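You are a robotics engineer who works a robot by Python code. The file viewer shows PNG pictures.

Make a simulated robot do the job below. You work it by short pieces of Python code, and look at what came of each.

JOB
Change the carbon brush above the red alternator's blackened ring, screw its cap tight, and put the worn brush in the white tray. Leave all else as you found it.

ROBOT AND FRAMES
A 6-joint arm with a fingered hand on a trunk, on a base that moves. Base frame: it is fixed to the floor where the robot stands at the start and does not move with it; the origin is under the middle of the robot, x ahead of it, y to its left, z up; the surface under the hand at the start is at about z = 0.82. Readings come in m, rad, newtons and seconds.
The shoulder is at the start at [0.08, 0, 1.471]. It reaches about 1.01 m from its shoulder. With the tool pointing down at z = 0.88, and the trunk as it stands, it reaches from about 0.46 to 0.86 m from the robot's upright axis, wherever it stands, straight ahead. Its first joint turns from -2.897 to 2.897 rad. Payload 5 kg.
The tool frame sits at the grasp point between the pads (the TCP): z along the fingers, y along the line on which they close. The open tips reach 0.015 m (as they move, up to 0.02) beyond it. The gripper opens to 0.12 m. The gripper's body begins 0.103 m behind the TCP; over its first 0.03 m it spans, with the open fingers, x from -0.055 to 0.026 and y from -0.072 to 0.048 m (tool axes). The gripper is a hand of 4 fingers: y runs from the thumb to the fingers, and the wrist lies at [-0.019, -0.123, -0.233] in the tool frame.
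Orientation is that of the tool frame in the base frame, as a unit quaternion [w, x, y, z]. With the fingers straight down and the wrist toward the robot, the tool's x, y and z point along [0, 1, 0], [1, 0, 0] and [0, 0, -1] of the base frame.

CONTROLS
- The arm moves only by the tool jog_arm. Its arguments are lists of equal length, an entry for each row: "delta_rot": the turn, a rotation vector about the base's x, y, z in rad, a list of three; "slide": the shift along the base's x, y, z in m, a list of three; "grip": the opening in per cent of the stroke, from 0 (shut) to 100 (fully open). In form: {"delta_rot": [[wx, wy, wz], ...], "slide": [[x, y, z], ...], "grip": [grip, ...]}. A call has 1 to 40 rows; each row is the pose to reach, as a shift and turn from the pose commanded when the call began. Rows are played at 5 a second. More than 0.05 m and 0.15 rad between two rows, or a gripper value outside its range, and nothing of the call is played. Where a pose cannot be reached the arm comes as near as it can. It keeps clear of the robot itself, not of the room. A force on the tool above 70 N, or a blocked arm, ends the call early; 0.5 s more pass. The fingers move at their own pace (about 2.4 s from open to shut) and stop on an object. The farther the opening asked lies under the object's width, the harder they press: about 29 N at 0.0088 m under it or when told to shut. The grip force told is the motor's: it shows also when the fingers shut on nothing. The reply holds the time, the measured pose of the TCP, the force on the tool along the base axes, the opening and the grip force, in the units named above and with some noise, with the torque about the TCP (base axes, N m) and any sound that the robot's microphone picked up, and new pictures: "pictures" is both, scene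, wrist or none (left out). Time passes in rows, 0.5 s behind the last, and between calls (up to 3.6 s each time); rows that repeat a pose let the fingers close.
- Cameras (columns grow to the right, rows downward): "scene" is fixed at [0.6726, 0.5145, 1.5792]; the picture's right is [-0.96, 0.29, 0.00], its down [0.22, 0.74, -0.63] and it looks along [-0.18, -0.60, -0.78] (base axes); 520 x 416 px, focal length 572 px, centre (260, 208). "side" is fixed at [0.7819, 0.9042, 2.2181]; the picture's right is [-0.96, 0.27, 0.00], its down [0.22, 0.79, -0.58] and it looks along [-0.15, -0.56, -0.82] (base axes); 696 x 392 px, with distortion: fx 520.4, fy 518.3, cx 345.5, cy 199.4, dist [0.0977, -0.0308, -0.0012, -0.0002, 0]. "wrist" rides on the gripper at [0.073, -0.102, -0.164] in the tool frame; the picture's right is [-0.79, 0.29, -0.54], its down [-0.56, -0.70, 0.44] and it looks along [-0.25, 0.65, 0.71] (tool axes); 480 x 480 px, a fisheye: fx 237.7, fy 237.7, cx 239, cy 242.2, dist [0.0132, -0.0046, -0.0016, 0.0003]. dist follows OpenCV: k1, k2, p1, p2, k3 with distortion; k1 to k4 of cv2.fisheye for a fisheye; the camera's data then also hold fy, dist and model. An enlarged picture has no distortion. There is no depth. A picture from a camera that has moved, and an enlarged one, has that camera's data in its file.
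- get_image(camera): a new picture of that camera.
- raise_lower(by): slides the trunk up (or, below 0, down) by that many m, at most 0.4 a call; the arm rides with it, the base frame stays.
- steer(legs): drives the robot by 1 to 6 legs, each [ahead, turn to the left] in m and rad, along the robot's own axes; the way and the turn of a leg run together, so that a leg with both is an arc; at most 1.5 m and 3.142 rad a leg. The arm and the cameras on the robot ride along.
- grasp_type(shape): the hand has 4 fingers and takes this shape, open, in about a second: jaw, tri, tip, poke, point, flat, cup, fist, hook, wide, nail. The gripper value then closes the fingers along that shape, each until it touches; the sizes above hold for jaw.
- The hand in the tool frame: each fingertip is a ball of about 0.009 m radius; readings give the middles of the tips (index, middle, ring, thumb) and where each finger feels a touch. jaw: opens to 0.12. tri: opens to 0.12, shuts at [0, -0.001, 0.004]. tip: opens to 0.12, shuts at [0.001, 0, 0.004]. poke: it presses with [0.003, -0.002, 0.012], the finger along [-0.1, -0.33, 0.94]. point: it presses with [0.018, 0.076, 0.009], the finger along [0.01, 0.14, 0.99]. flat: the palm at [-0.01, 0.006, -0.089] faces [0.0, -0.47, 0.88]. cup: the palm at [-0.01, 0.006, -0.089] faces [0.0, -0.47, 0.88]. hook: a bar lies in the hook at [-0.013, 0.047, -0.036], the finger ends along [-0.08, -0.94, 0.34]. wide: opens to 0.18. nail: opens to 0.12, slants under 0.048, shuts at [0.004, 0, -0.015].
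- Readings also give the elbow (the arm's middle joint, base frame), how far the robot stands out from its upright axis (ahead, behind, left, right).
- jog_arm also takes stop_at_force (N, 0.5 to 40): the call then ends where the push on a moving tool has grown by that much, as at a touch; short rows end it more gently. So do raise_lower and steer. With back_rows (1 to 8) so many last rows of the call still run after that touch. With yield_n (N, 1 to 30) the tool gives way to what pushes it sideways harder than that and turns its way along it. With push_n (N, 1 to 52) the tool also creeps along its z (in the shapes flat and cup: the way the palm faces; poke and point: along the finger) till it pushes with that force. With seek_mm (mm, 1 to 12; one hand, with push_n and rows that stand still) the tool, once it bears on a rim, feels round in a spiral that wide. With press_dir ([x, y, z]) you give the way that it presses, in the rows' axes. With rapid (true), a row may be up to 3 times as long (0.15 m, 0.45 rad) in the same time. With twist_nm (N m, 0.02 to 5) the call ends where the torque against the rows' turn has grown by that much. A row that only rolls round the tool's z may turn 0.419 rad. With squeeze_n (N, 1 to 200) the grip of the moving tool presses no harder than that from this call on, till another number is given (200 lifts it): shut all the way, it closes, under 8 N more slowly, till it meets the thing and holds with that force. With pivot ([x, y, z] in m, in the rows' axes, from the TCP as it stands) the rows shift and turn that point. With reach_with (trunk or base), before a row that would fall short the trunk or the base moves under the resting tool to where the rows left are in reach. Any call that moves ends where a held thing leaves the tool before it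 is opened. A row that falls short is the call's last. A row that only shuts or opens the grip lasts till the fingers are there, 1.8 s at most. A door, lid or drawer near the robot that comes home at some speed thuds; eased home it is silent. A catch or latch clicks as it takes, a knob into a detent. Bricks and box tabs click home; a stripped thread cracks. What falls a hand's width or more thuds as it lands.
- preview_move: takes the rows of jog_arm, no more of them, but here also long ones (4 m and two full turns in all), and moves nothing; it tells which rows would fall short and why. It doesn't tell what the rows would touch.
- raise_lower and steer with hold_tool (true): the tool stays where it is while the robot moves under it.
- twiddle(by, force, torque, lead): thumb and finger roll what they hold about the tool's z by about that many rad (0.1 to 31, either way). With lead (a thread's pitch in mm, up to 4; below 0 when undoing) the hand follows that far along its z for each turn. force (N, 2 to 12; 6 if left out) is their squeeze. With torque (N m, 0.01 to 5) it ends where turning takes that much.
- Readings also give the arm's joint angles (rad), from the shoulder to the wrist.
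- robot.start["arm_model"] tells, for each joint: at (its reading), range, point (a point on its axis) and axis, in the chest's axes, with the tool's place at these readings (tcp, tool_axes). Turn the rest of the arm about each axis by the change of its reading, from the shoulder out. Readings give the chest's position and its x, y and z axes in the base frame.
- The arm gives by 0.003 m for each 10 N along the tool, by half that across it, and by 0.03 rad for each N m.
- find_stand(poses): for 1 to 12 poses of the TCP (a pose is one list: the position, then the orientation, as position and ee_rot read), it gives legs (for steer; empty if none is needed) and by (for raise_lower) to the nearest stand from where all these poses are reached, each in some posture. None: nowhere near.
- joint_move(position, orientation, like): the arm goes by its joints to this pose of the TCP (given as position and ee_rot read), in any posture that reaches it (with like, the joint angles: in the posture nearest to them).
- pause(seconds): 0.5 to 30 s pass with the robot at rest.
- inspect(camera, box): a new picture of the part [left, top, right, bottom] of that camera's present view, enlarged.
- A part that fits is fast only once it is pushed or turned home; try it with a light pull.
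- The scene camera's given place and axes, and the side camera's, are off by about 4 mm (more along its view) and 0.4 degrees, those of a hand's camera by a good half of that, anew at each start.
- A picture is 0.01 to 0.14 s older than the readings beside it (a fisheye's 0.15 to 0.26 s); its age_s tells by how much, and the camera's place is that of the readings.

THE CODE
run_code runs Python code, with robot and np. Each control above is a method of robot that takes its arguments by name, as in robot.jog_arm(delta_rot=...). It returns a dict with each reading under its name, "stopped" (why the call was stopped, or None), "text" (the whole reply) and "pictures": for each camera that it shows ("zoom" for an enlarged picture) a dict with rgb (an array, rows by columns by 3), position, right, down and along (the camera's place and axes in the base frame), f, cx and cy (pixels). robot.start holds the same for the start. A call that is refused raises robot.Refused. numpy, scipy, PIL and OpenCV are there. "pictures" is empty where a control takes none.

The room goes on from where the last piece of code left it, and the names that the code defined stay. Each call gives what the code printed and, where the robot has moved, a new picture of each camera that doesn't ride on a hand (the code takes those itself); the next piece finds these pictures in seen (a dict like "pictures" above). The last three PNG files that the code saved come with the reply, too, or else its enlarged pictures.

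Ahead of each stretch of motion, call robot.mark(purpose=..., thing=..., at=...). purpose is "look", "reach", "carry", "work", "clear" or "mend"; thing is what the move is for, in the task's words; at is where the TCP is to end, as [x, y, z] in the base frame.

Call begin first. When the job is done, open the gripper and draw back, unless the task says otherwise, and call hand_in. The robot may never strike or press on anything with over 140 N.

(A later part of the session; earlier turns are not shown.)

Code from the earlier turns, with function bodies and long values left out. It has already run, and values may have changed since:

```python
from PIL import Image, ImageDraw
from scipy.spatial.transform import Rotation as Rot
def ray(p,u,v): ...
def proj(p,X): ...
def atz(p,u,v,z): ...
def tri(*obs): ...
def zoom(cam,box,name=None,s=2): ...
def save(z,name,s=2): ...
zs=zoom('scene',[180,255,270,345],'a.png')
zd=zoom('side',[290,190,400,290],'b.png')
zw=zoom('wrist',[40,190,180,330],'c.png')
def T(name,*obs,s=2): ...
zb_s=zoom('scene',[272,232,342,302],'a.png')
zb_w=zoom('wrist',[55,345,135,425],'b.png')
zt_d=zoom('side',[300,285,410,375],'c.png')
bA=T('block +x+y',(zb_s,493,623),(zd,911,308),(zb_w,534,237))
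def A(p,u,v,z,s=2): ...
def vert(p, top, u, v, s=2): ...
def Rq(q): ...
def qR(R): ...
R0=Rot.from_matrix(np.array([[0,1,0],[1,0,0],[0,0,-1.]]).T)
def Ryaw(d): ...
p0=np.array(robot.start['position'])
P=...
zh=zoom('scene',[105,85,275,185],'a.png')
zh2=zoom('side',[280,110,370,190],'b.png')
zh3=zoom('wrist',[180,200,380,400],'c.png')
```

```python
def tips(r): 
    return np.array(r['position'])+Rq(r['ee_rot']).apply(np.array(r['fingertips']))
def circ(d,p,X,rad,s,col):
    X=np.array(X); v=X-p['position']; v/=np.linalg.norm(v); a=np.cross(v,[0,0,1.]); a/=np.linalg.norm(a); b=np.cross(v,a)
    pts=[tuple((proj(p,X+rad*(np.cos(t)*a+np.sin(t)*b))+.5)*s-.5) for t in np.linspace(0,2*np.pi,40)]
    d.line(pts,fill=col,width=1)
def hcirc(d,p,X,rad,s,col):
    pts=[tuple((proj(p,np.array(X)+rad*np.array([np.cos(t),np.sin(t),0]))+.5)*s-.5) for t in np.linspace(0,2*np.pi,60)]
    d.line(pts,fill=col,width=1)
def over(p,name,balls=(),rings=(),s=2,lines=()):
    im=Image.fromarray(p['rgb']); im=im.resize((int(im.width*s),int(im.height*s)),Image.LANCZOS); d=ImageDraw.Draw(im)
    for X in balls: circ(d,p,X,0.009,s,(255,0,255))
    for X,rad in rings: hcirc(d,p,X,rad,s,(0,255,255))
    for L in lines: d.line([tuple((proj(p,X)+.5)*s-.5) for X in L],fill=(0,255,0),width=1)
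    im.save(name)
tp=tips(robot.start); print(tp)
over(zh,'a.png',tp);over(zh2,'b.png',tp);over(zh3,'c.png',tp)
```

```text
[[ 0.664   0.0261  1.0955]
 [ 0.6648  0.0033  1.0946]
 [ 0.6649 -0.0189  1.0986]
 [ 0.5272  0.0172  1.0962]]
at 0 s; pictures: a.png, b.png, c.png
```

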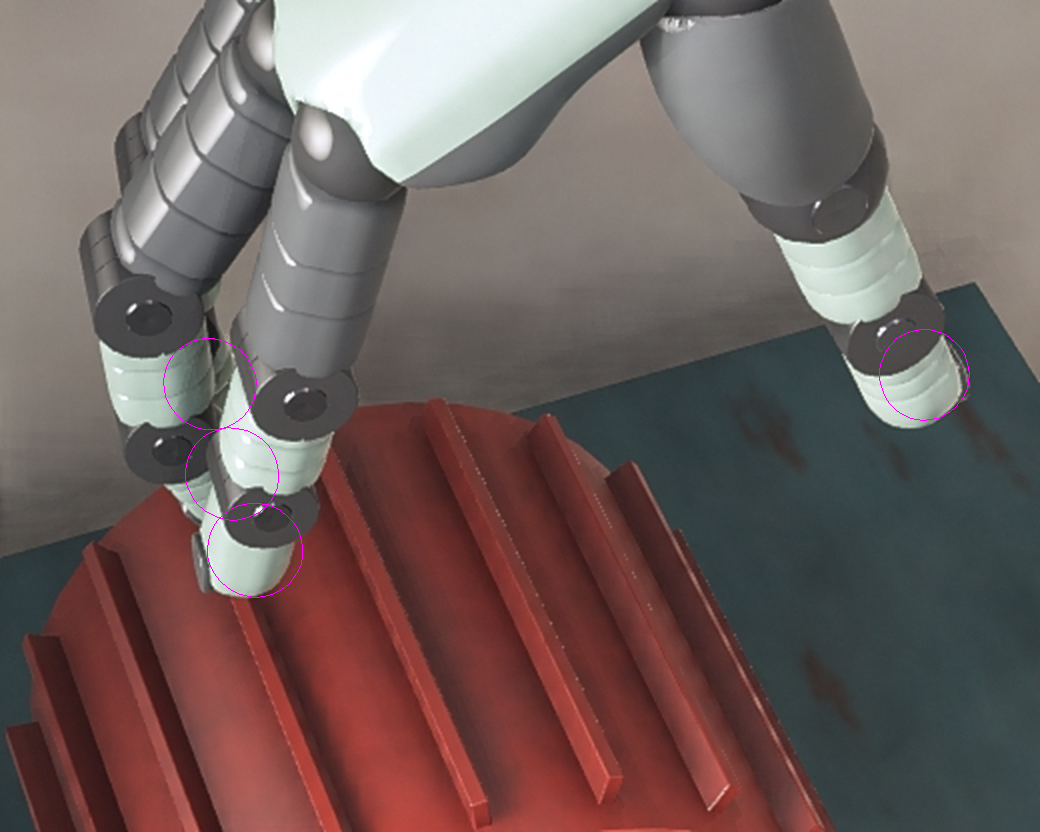

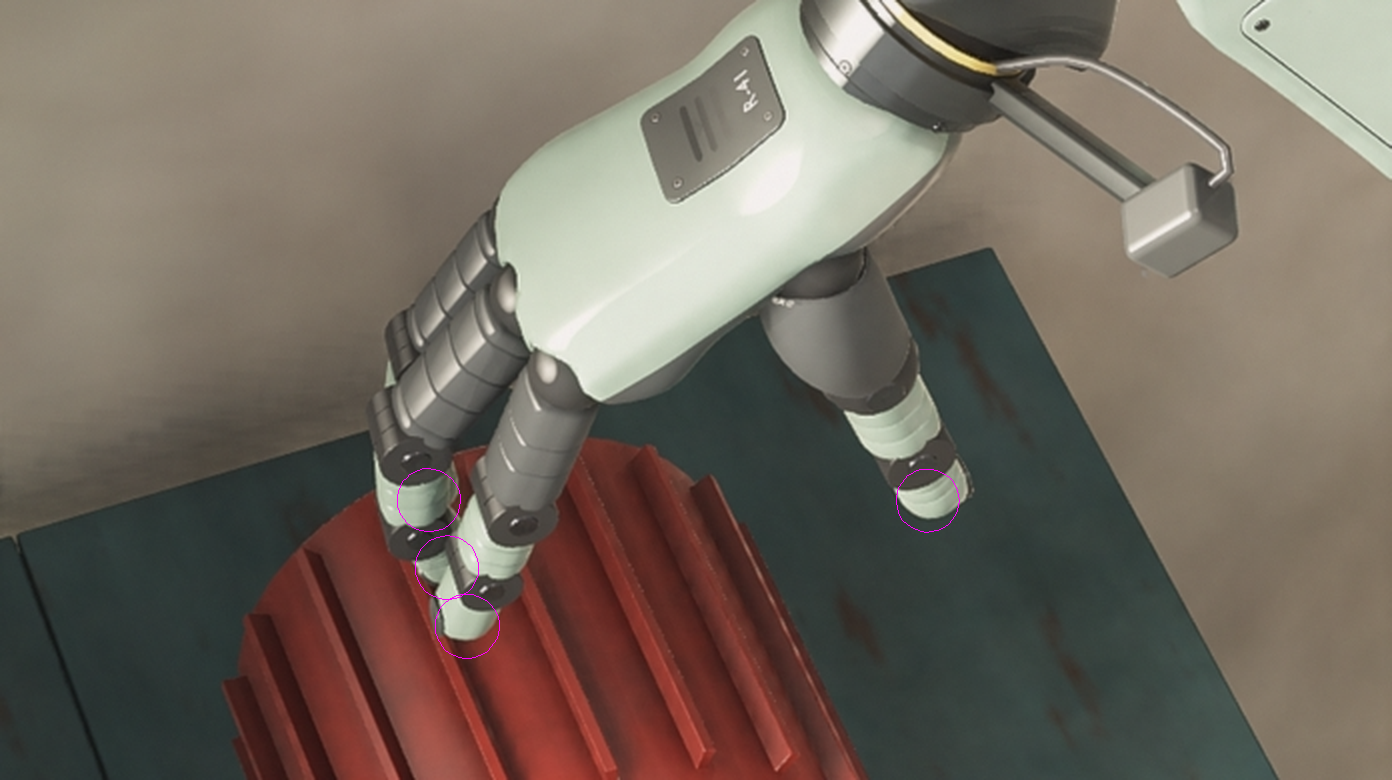

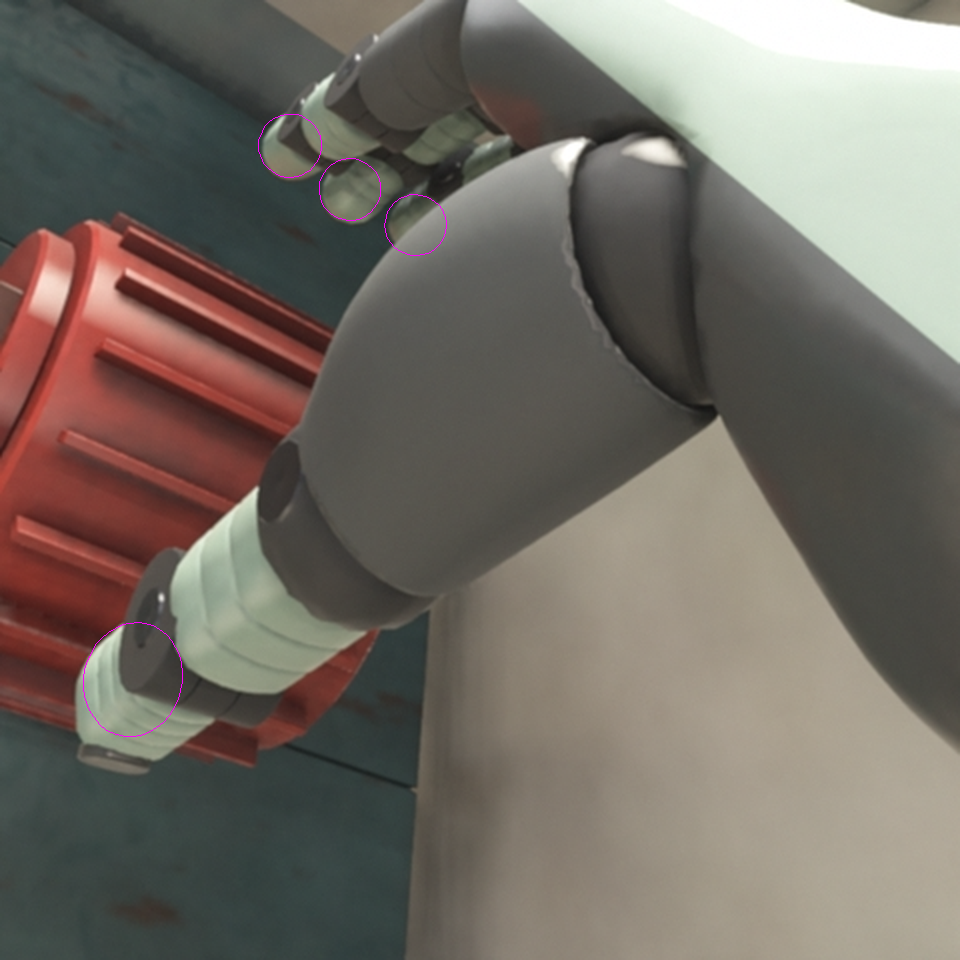

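```python
st={'p':np.array(robot.start['position']),'R':R0,'g':100.0}
log=[]
def show(r,keys=('time_s','position','ee_rot','wrist_force','ft_torque','width','finger_force','fingertips')):
    print(r['text'])
def rows_to(way,step=0.03,rstep=0.12,ease=True,hold=0,n=None):
    """way: list of (pos,R or None,grip or None); smooth path from the commanded pose"""
    P=[st['p']];Rs=[st['R']];G=[st['g']]
    for p,R,g in way:
        P.append(np.array(p,float));Rs.append(R if R is not None else Rs[-1]);G.append(g if g is not None else G[-1])
    L=[max(np.linalg.norm(P[i+1]-P[i])/step,(Rs[i+1]*Rs[i].inv()).magnitude()/rstep,1e-3) for i in range(len(way))]
    S=np.r_[0,np.cumsum(L)]
    N=n or max(1,int(np.ceil(S[-1]*(1.35 if ease else 1))))
    out=[]
    for k in range(1,N+1):
        t=k/N
        if ease: t=0.35*t+0.65*(3*t*t-2*t**3)
        s=t*S[-1]; i=min(np.searchsorted(S,s,side='right')-1,len(L)-1); f=(s-S[i])/L[i]
        p=P[i]+(P[i+1]-P[i])*f; R=Rot.from_rotvec((Rs[i+1]*Rs[i].inv()).as_rotvec()*f)*Rs[i]; g=G[i]+(G[i+1]-G[i])*f
        out.append((p,R,g))
    out+= [out[-1]]*hold
    return out
def play(out,quiet=False,**kw):
    r=robot.jog_arm(delta_rot=[[float(a) for a in (R*st['R'].inv()).as_rotvec()] for p,R,g in out],slide=[[float(a) for a in p-st['p']] for p,R,g in out],grip=[float(np.clip(g,0,100)) for p,R,g in out],**kw)
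    st['p'],st['R'],st['g']=out[-1]
    if r['stopped'] or kw.get('push_n') or kw.get('yield_n'):
        st['p']=np.array(r['position'])
    log.append(r)
    if not quiet: print(r['text'])
    return r
def go(way,step=0.03,rstep=0.12,ease=True,hold=0,n=None,**kw): return play(rows_to(way,step,rstep,ease,hold,n),**kw)
robot.mark(purpose='reach',thing='cap above the blackened ring',at=[0.610,0.173,0.999])
r=robot.grasp_type(shape='tip'); print(r['text'])
r=go([([0.606,0.135,1.078],Ryaw(5),62),([0.610,0.173,1.04],Ryaw(6),50)],pictures='wrist')
w1=r['pictures']['wrist']; r1=r
c=proj(w1,[0.610,0.173,1.02]); zw1=zoom('wrist',[c[0]-60,c[1]-60,c[0]+60,c[1]+60])
over(zw1,'a.png',tips(r),[([0.610,0.173,1.007],0.018)])
save(w1,'b.png')
```

```text
time_s: 0.9
position: [0.5952, 0.0172, 1.0998]
ee_rot: [0.001, 0.707, 0.707, 0.0]
wrist_force: [-0.3, -0.5, -0.6]
ft_torque: [-0.01, -0.03, -0.01]
width: 0.1159
finger_force: 0.1
shape: tip
fingertips: [[-0.0001, 0.0642, 0.0044], [-0.0123, -0.0039, -0.0505], [-0.0341, -0.0082, -0.0635], [-0.0004, -0.0699, 0.0015]]
joint angles: [0.005, 0.279, 0.0, 2.185, 0.002, -1.819, -0.003]
elbow: [0.228, 0.0012, 1.0895]
trunk travel left (down, up): [-0.75, 0.09]
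robot x, y, heading: [0.0022, -0.0011, -0.003]
stands out: [0.672, 0.296, 0.338, 0.338]
chest position: [-0.0008, 0.0008, 1.4736]
chest axes: [[1.0, 0.0, 0.0], [0.0, 1.0, 0.0], [0.0, 0.0, 1.0]]
time_s: 3.8
position: [0.6098, 0.1725, 1.0386]
ee_rot: [0.002, 0.669, 0.743, -0.001]
wrist_force: [0.4, 0.4, 0.5]
ft_torque: [-0.01, -0.01, 0.0]
width: 0.06
finger_force: 0.0
shape: tip
fingertips: [[0.0, 0.0393, 0.0051], [-0.0118, -0.004, -0.0544], [-0.0332, -0.0078, -0.0651], [0.0005, -0.0404, 0.0027]]
joint angles: [-0.33, 0.262, 0.0, 1.983, -0.138, -1.609, 0.175]
elbow: [0.2149, 0.0469, 1.0891]
joints allow a turn about the tool's z of: [1.047, -1.571]
trunk travel left (down, up): [-0.75, 0.09]
robot x, y, heading: [0.0022, -0.0011, -0.003]
stands out: [0.674, 0.296, 0.338, 0.338]
chest position: [-0.0008, 0.0008, 1.4736]
chest axes: [[1.0, 0.0, 0.0], [0.0, 1.0, 0.0], [0.0, 0.0, 1.0]]
at 4 s; pictures: scene, side, a.png, b.png
```

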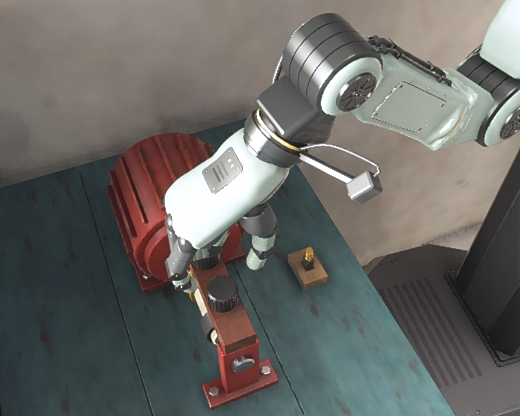

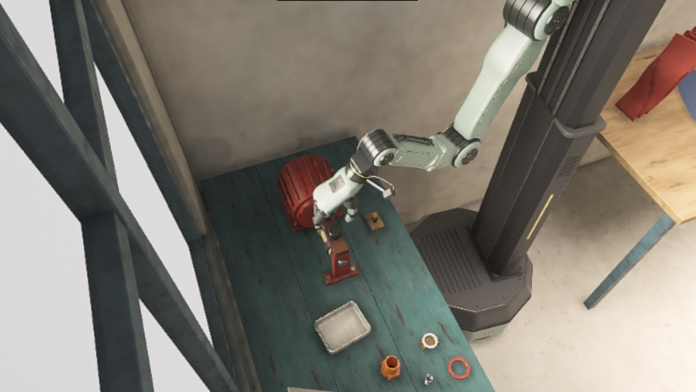

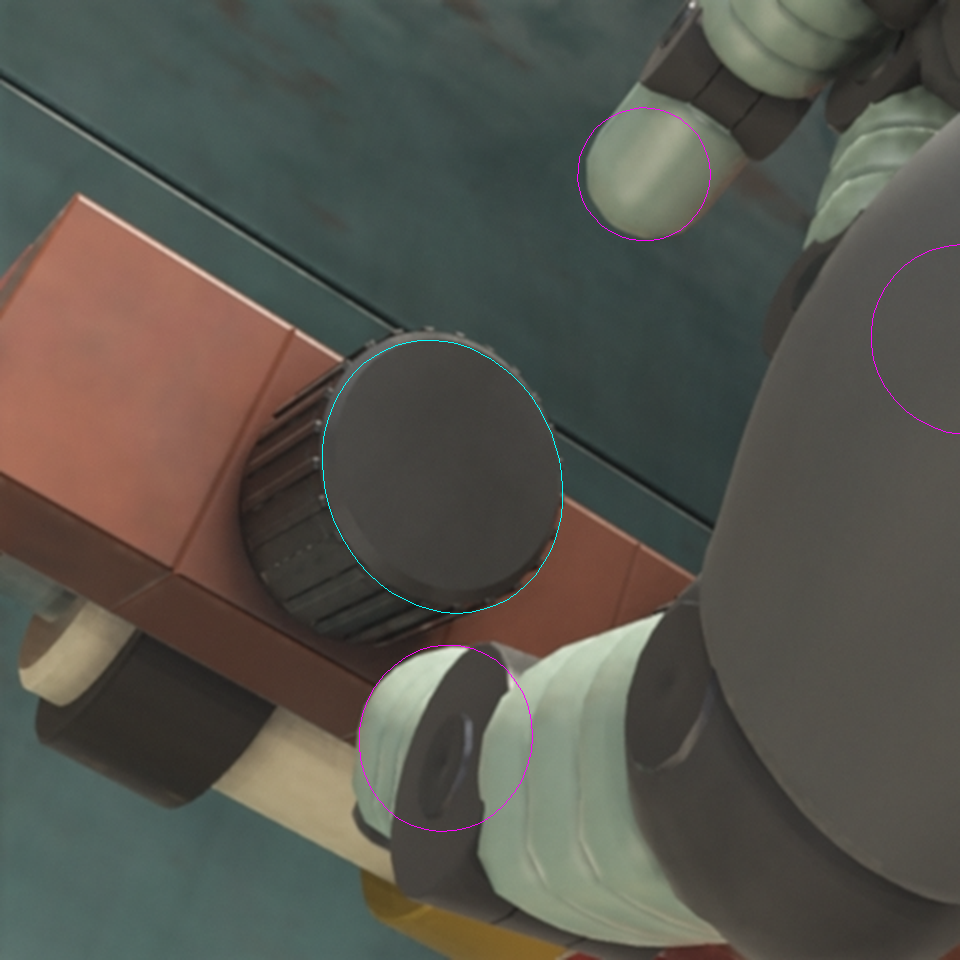

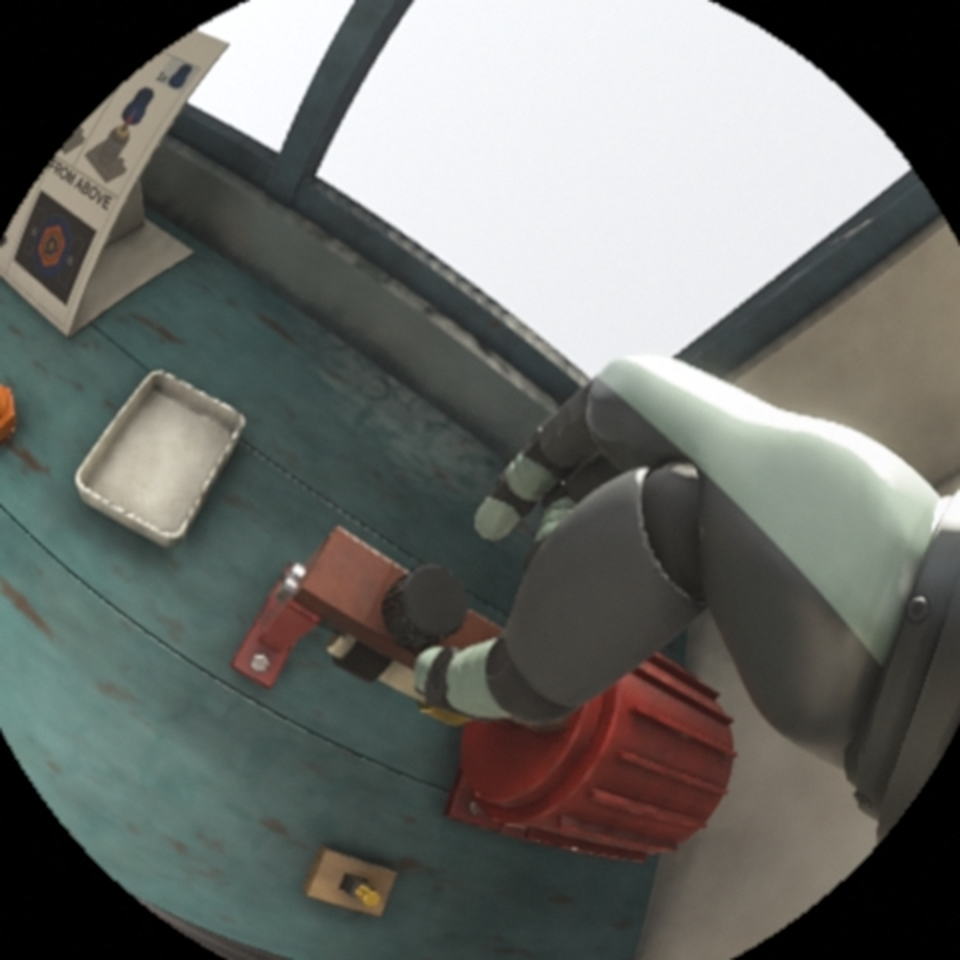

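```python
for nm,a,b in [('cap',(466,302),(443,465)),('far corner',(273,179),(79,194)),('seam near',(319,378),(175,568)),('seam3 far',(594,337),None)]:
    if b: T(nm,(zw,*a),(zw1,*b))
print(zw1['position'],w1['position'],zw1['along'],w1['along'])
c=proj(w1,[0.457,0.071,0.86]); zb_w1=zoom('wrist',[c[0]-40,min(c[1]-40,400),c[0]+40,min(c[1]+40,480)],'a.png')
print(zb_w1['position'],zb_w1['along'])
zs1=zoom('scene',[160,215,290,345]); over(zs1,'b.png',tips(r1),[([0.610,0.173,1.007],0.018)])
zt_w1=zoom('wrist',[25,175,135,285],'c.png')
```

```text
cap [0.6096 0.1741 1.0076] [0.0004, 0.0004]
far corner [0.6243 0.2325 0.9795] [0.0006, 0.0006]
seam near [0.589  0.1916 0.9796] [0.0005, 0.0005]
[0.5013 0.2355 1.2028] [0.5013 0.2355 1.2028] [ 0.6783 -0.1833 -0.7115] [ 0.6783 -0.1833 -0.7115]
[0.5013 0.2355 1.2028] [ 0.6783 -0.1833 -0.7115]
at 4 s; pictures: a.png, b.png, c.png
```

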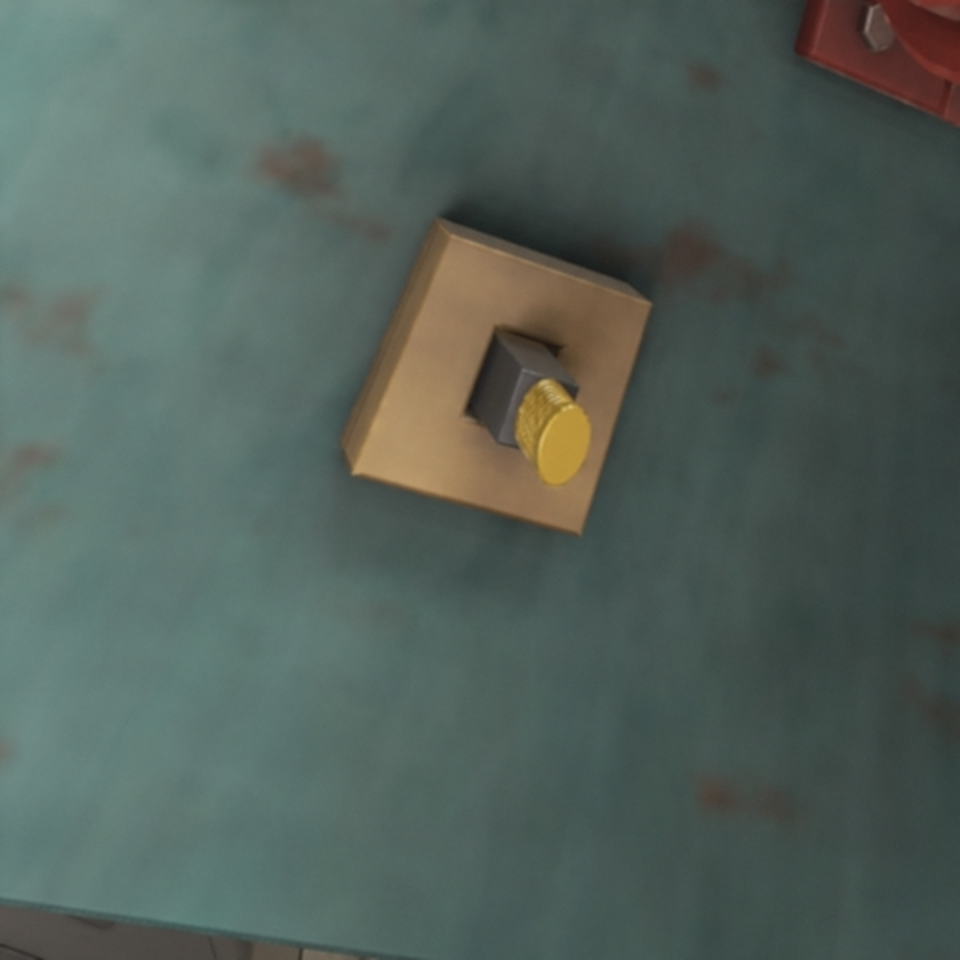

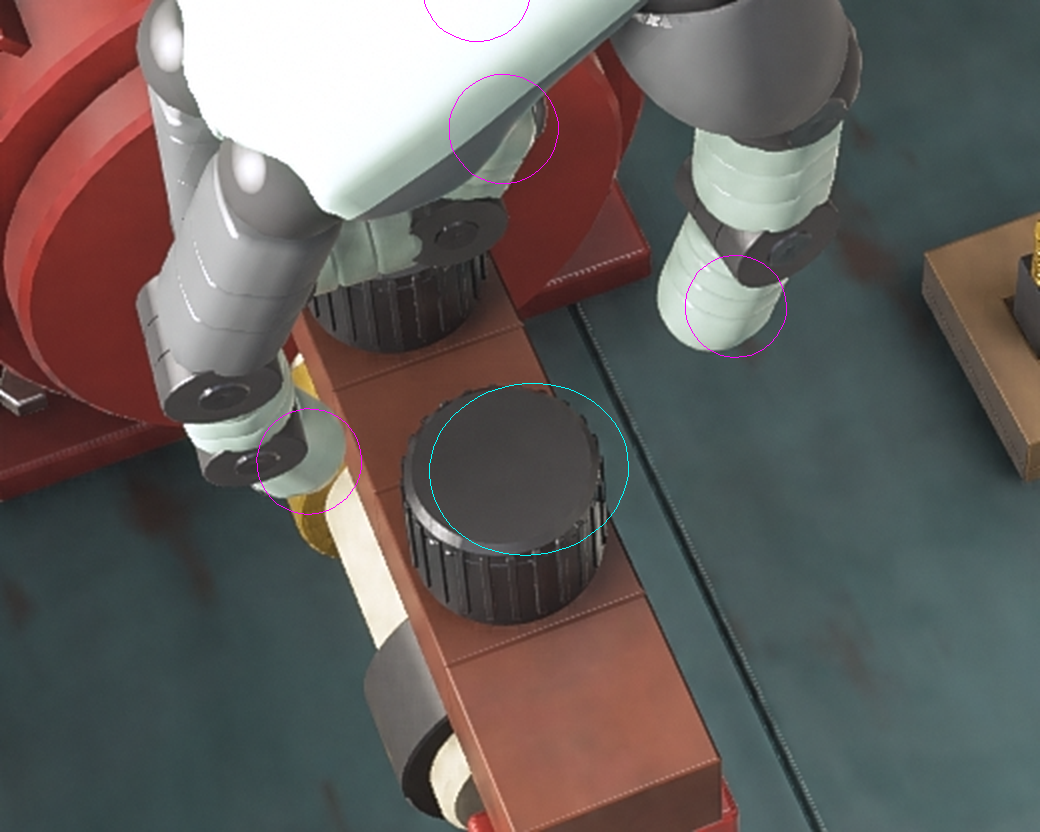

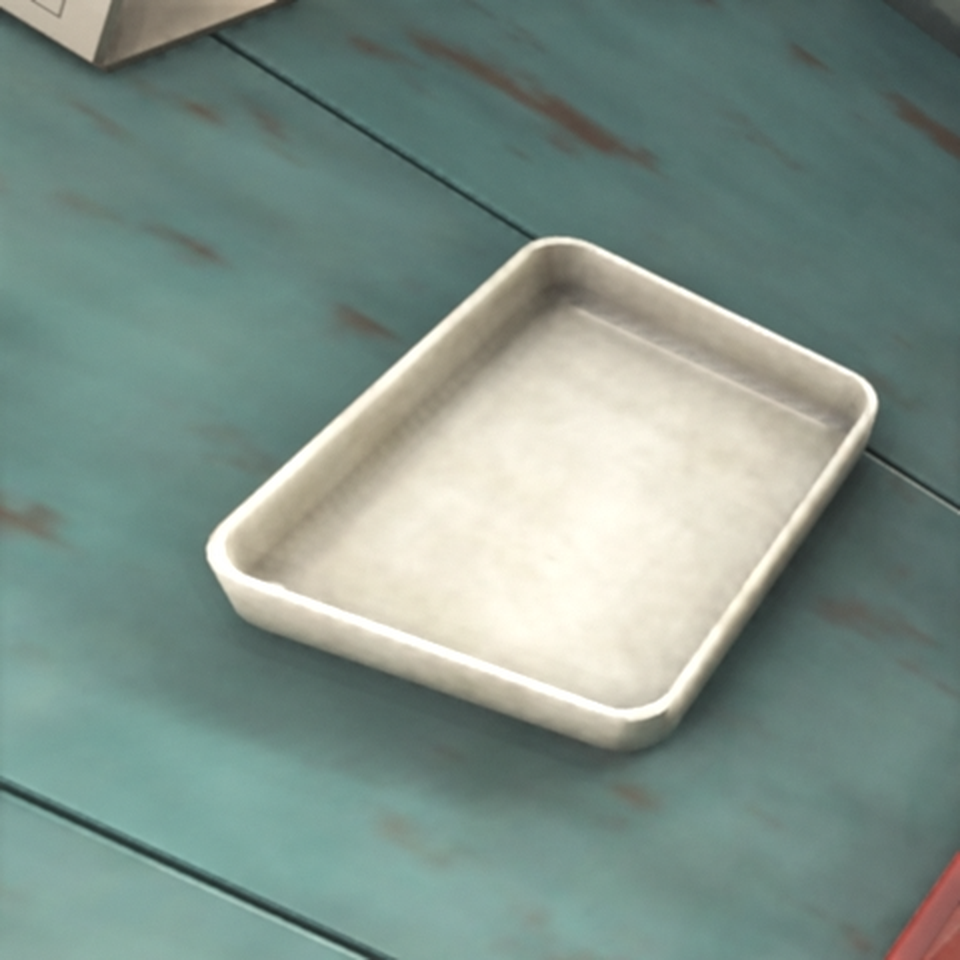

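```python
T('spring',(zb_w,600,391),(zb_w1,564,444))
for a,b in [((534,237),(450,233)),((781,296),(651,303)),((681,499),(581,534)),((400,450),(354,474))]: T('blk',(zb_w,*a),(zb_w1,*b))
CAP=np.array([0.6102,0.1738,1.0075])
robot.mark(purpose='reach',thing='cap above the blackened ring',at=[0.6102,0.1738,1.001])
out=rows_to([([CAP[0],CAP[1],1.001],None,38)],step=0.012)
p,R,g=out[-1]
out+=[(p,R,20)]*3
r=play(out,squeeze_n=8,pictures='wrist'); r2=r
w2=r['pictures']['wrist']; c=proj(w2,r['position']); WB=[c[0]-50,c[1]-50,c[0]+50,c[1]+50]
zw2=zoom('wrist',WB); over(zw2,'a.png',tips(r),[(CAP,0.018)])
zs2=zoom('scene',[170,245,270,335]); over(zs2,'b.png',tips(r),[(CAP,0.018)])
```

```text
spring [0.4541 0.0712 0.8774] [0.0007, 0.0007]
blk [0.4708 0.103  0.8383] [0.0006, 0.0006]
blk [0.4771 0.0439 0.8402] [0.0006, 0.0006]
blk [0.4376 0.0394 0.8405] [0.0007, 0.0007]
blk [0.4312 0.0988 0.8407] [0.0006, 0.0006]
time_s: 6.6
position: [0.6114, 0.1736, 1.0001]
ee_rot: [0.002, 0.669, 0.743, -0.001]
wrist_force: [1.2, 0.4, -0.5]
mean force: [0.8, 0.52, 0.06]
ft_torque: [-0.03, 0.01, 0.01]
width: 0.0338
finger_force: 8.4
shape: tip
fingertips: [[0.0009, 0.0239, 0.0059], [-0.0118, -0.0036, -0.0667], [-0.0331, -0.0068, -0.0751], [-0.0002, -0.0245, 0.0033]]
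touch: [[-0.0003, 0.0188, 0.0046], -, -, [0.0002, -0.0171, 0.0039]]
joint angles: [-0.333, 0.218, 0.0, 1.916, -0.14, -1.499, 0.19]
elbow: [0.2021, 0.0413, 1.0833]
joints allow a turn about the tool's z of: [1.222, -1.745]
trunk travel left (down, up): [-0.75, 0.09]
robot x, y, heading: [0.0022, -0.0011, -0.003]
stands out: [0.666, 0.296, 0.338, 0.338]
chest position: [-0.0005, 0.001, 1.4736]
chest axes: [[1.0, 0.0, -0.0002], [0.0, 1.0, -0.0001], [0.0002, 0.0001, 1.0]]
at 7 s; pictures: scene, side, a.png, b.png
```

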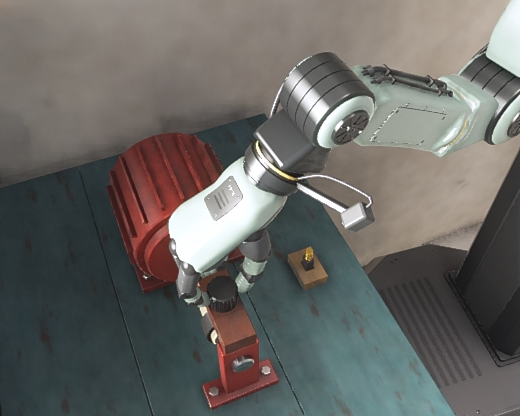

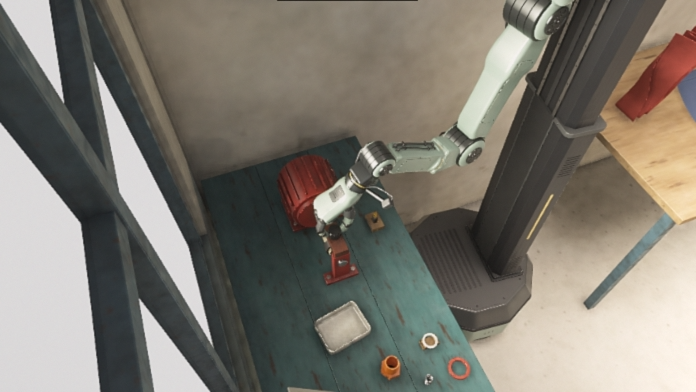

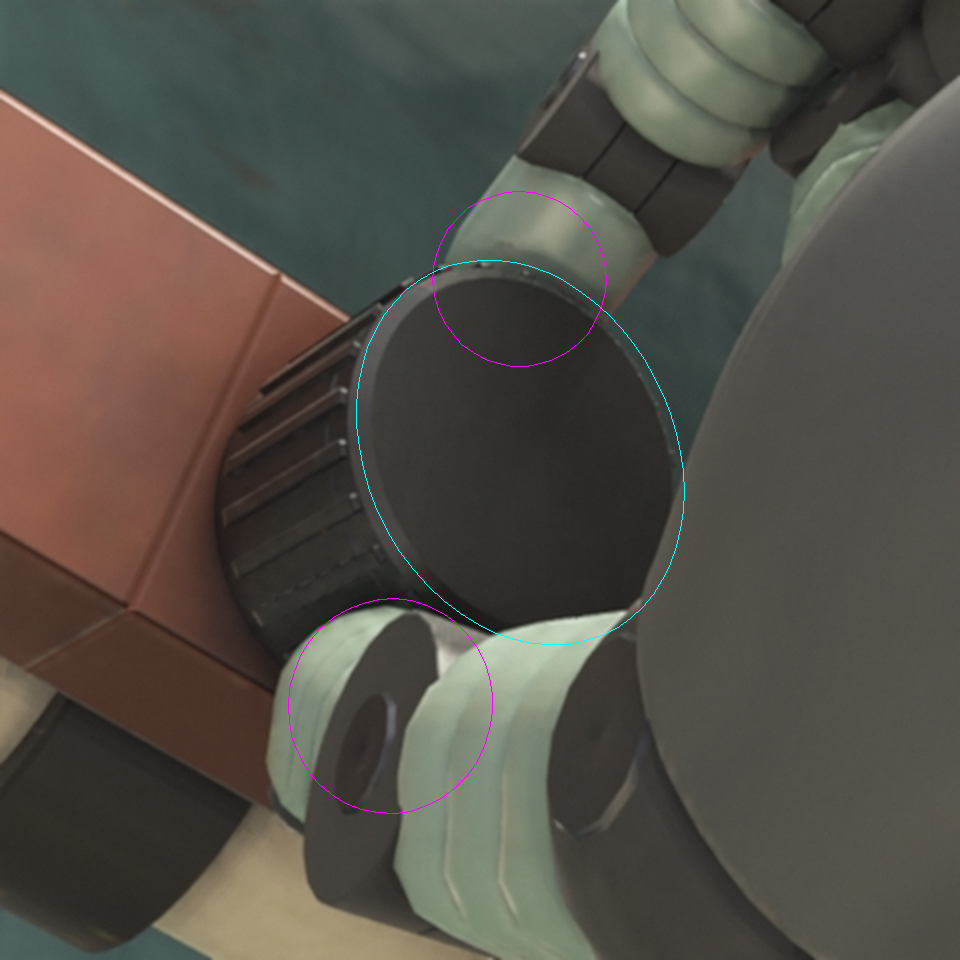

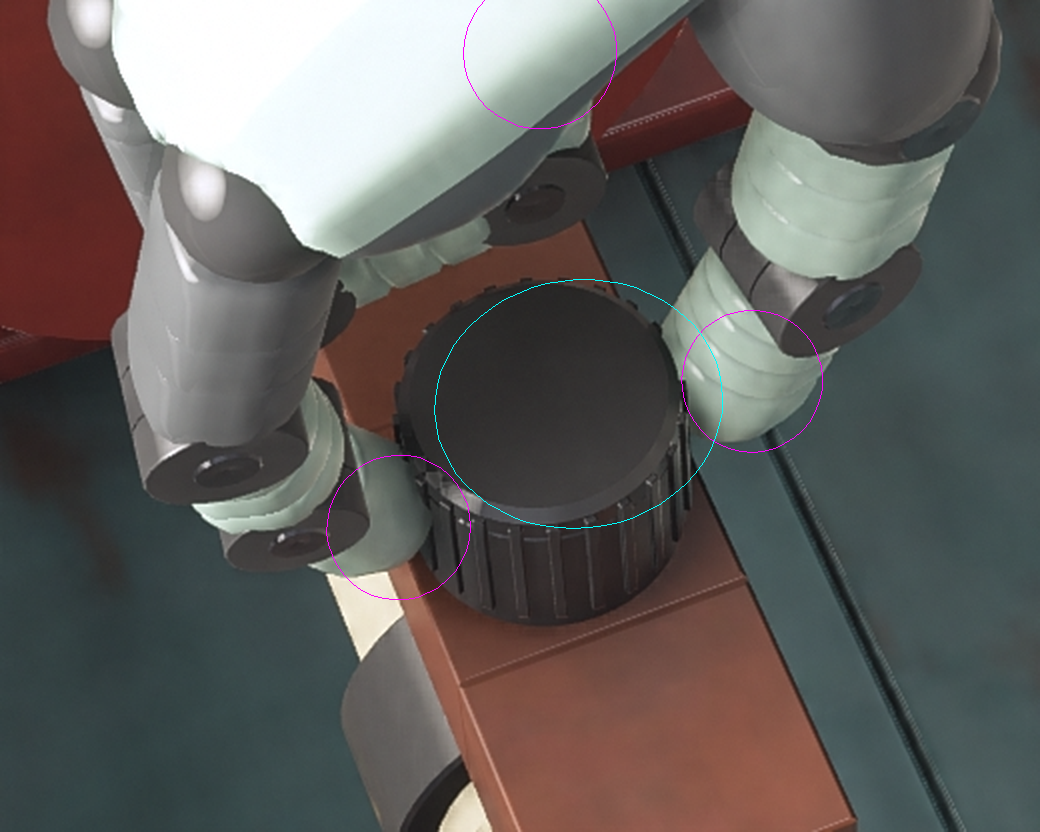

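```python
robot.mark(purpose='work',thing='cap above the blackened ring (unscrew)',at=[0.6102,0.1738,1.004])
r=robot.twiddle(by=-3.2,force=10,torque=1.0,lead=-2.5); print(r['text']); r3=r
zw3=zoom('wrist',WB); over(zw3,'a.png',tips(r),[(CAP,0.018)])
zs3=zoom('scene',[170,245,270,335]); over(zs3,'b.png',tips(r),[(CAP,0.018)])
```

```text
time_s: 58.4
position: [0.6007, 0.1648, 1.0218]
ee_rot: [0.006, 0.881, 0.473, 0.005]
wrist_force: [0.4, 0.3, 0.8]
mean force: [1.24, -2.03, 1.08]
ft_torque: [0.02, 0.01, -0.01]
width: 0.0058
finger_force: 21.7
shape: tip
fingertips: [[0.0024, 0.0108, 0.0039], [-0.0115, -0.0024, -0.0693], [-0.0329, -0.0059, -0.0773], [0.0006, -0.0021, 0.0009]]
joint angles: [-0.494, 0.295, 0.0, 1.869, -0.585, -1.77, 0.845]
elbow: [0.2189, 0.0733, 1.0947]
trunk travel left (down, up): [-0.75, 0.09]
robot x, y, heading: [0.0022, -0.0011, -0.003]
stands out: [0.652, 0.296, 0.338, 0.338]
chest position: [-0.0007, 0.0009, 1.4735]
chest axes: [[1.0, 0.0002, -0.0001], [-0.0002, 1.0, -0.0001], [0.0001, 0.0001, 1.0]]
fingers rolled: -2.967
strokes: 4
stopped: the grip shut on nothing
at 58 s; pictures: scene, side, a.png, b.png
```

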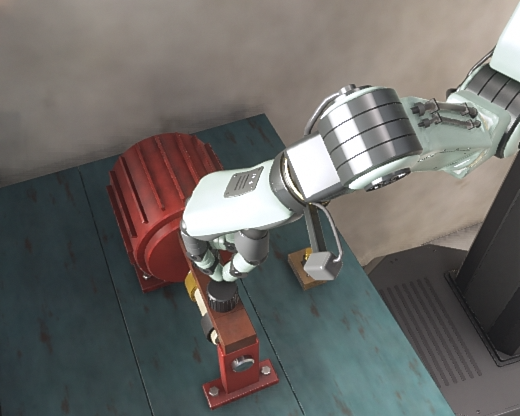

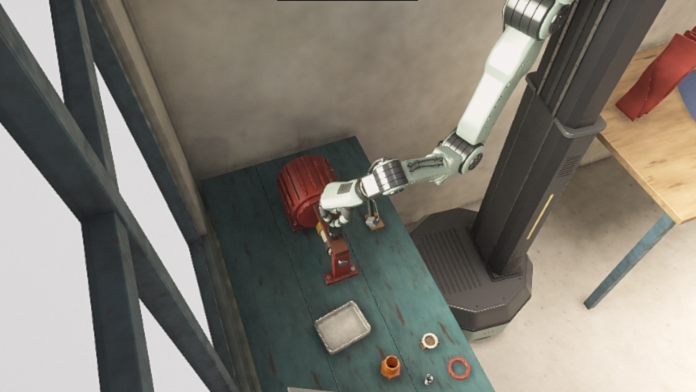

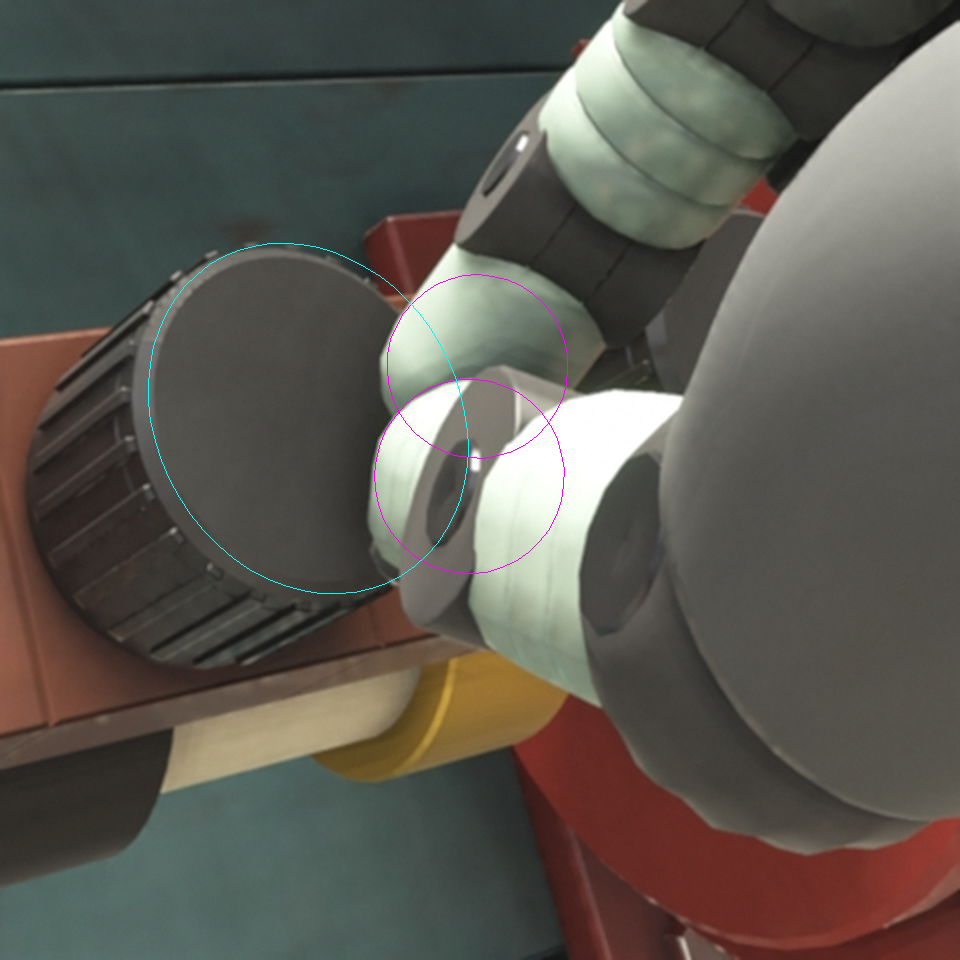

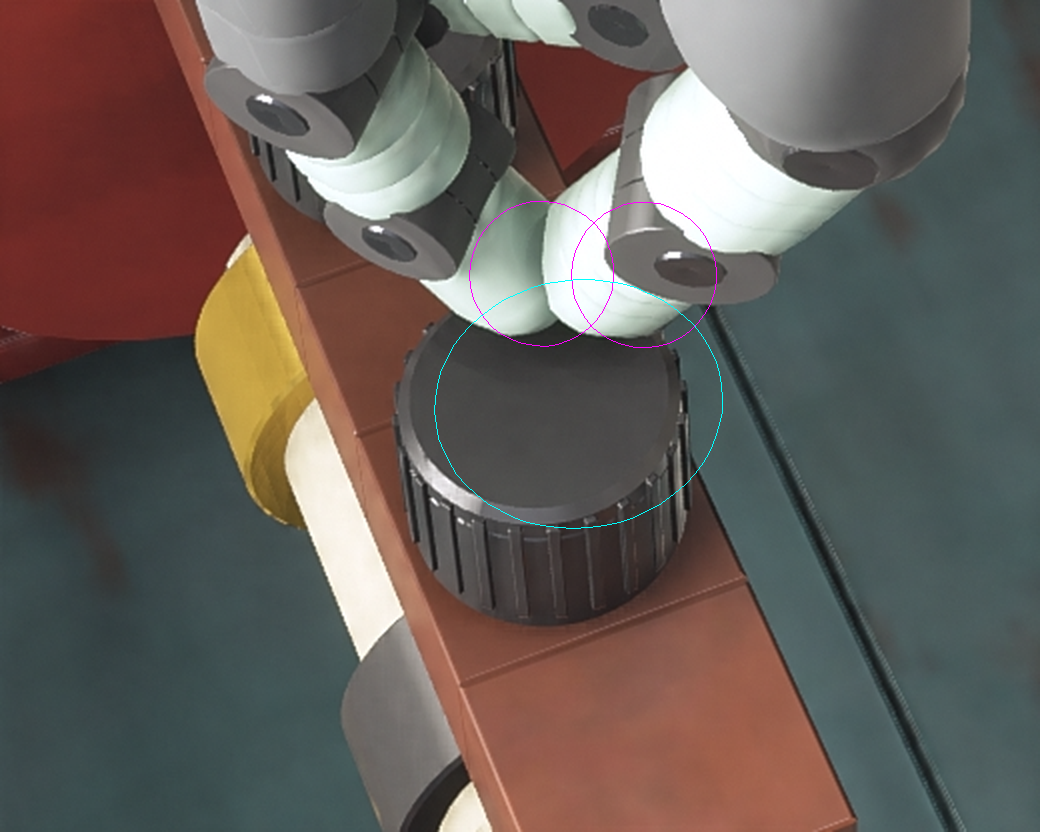

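```python
def yaw_of(r): 
    y=Rq(r['ee_rot']).apply([0,1,0]); return np.degrees(np.arctan2(y[1],y[0]))
def sync(r,g=None):
    st['p']=np.array(r['position']); st['R']=Rq(r['ee_rot'])
    if g is not None: st['g']=g
sync(r3,5); print(yaw_of(r3))
CAP=np.array([0.6112,0.1737,1.0075])
robot.mark(purpose='mend',thing='cap above the blackened ring (new grip)',at=[0.6112,0.1737,1.0])
r=go([([CAP[0],CAP[1],1.036],Ryaw(-33),30)],step=0.012,squeeze_n=200,quiet=True)
print(r['position'],yaw_of(r),r['stopped'])
r=robot.grasp_type(shape='tri'); print(r['text']); st['g']=100
```

```text
-33.53957057221826
[0.6118, 0.1748, 1.0373] -33.025937697993925 None
time_s: 60.5
position: [0.6116, 0.1748, 1.0371]
ee_rot: [0.001, 0.879, 0.477, 0.0]
wrist_force: [0.2, 1.2, 0.0]
ft_torque: [-0.02, 0.02, -0.02]
width: 0.1158
finger_force: 0.1
shape: tri
fingertips: [[0.0118, 0.0696, 0.0038], [-0.0127, 0.0612, 0.0042], [-0.0328, -0.0083, -0.0654], [0.0002, -0.0693, 0.0013]]
joint angles: [-0.494, 0.349, 0.0, 1.84, -0.574, -1.799, 0.824]
elbow: [0.232, 0.0847, 1.1004]
trunk travel left (down, up): [-0.75, 0.09]
robot x, y, heading: [0.0022, -0.0011, -0.003]
stands out: [0.689, 0.296, 0.338, 0.338]
chest position: [-0.0007, 0.0009, 1.4736]
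chest axes: [[1.0, 0.0, 0.0], [0.0, 1.0, -0.0001], [0.0, 0.0001, 1.0]]
at 61 s; pictures: scene, side
```

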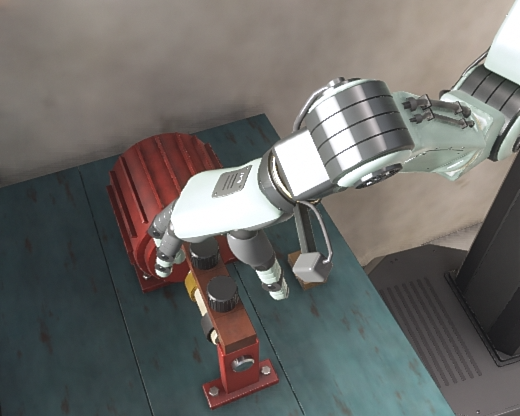

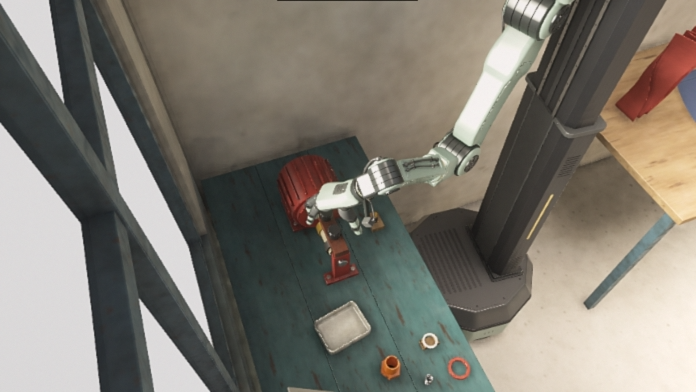

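```python
st['p']=np.array([0.6117,0.1748,1.0372]); st['R']=Ryaw(-33)
robot.mark(purpose='reach',thing='cap above the blackened ring',at=[0.6112,0.1737,1.0])
zs_=[1.0365,1.035,1.0335,1.032,1.030,1.027,1.023,1.017,1.010,1.004,1.001,1.000]
gs_=[88,78,68,58,50,45,42,40,40,40,40,40]
out=[(np.array([CAP[0],CAP[1],z]),Ryaw(-33),g) for z,g in zip(zs_,gs_)]
p,R,g=out[-1]
out+=[(p,R,15)]*3
r=play(out,squeeze_n=28); r4=r
zw4=zoom('wrist',WB); over(zw4,'a.png',tips(r),[(CAP,0.018)])
zs4=zoom('scene',[170,245,270,335]); over(zs4,'b.png',tips(r),[(CAP,0.018)])
```

```text
time_s: 64.8
position: [0.6098, 0.1726, 0.9984]
ee_rot: [0.001, 0.879, 0.477, 0.0]
wrist_force: [-1.3, 1.9, 0.0]
mean force: [-1.04, 0.94, 0.21]
ft_torque: [0.02, 0.0, -0.01]
width: 0.0271
finger_force: 28.1
shape: tri
fingertips: [[0.0123, 0.0231, 0.0058], [-0.011, 0.0216, 0.0041], [-0.0324, -0.0066, -0.0763], [-0.0001, -0.0232, 0.0032]]
touch: [[0.009, 0.0177, 0.0054], [-0.008, 0.0163, 0.0044], -, [0.0008, -0.0175, 0.0031]]
joint angles: [-0.492, 0.304, 0.0, 1.787, -0.564, -1.717, 0.876]
elbow: [0.2217, 0.0728, 1.0951]
joints allow a turn about the tool's z of: [0.524, -2.443]
trunk travel left (down, up): [-0.75, 0.09]
robot x, y, heading: [0.0022, -0.0011, -0.003]
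stands out: [0.67, 0.296, 0.338, 0.338]
chest position: [-0.0008, 0.0011, 1.4736]
chest axes: [[1.0, 0.0, 0.0], [0.0, 1.0, -0.0002], [0.0, 0.0002, 1.0]]
at 65 s; pictures: scene, side, a.png, b.png
```

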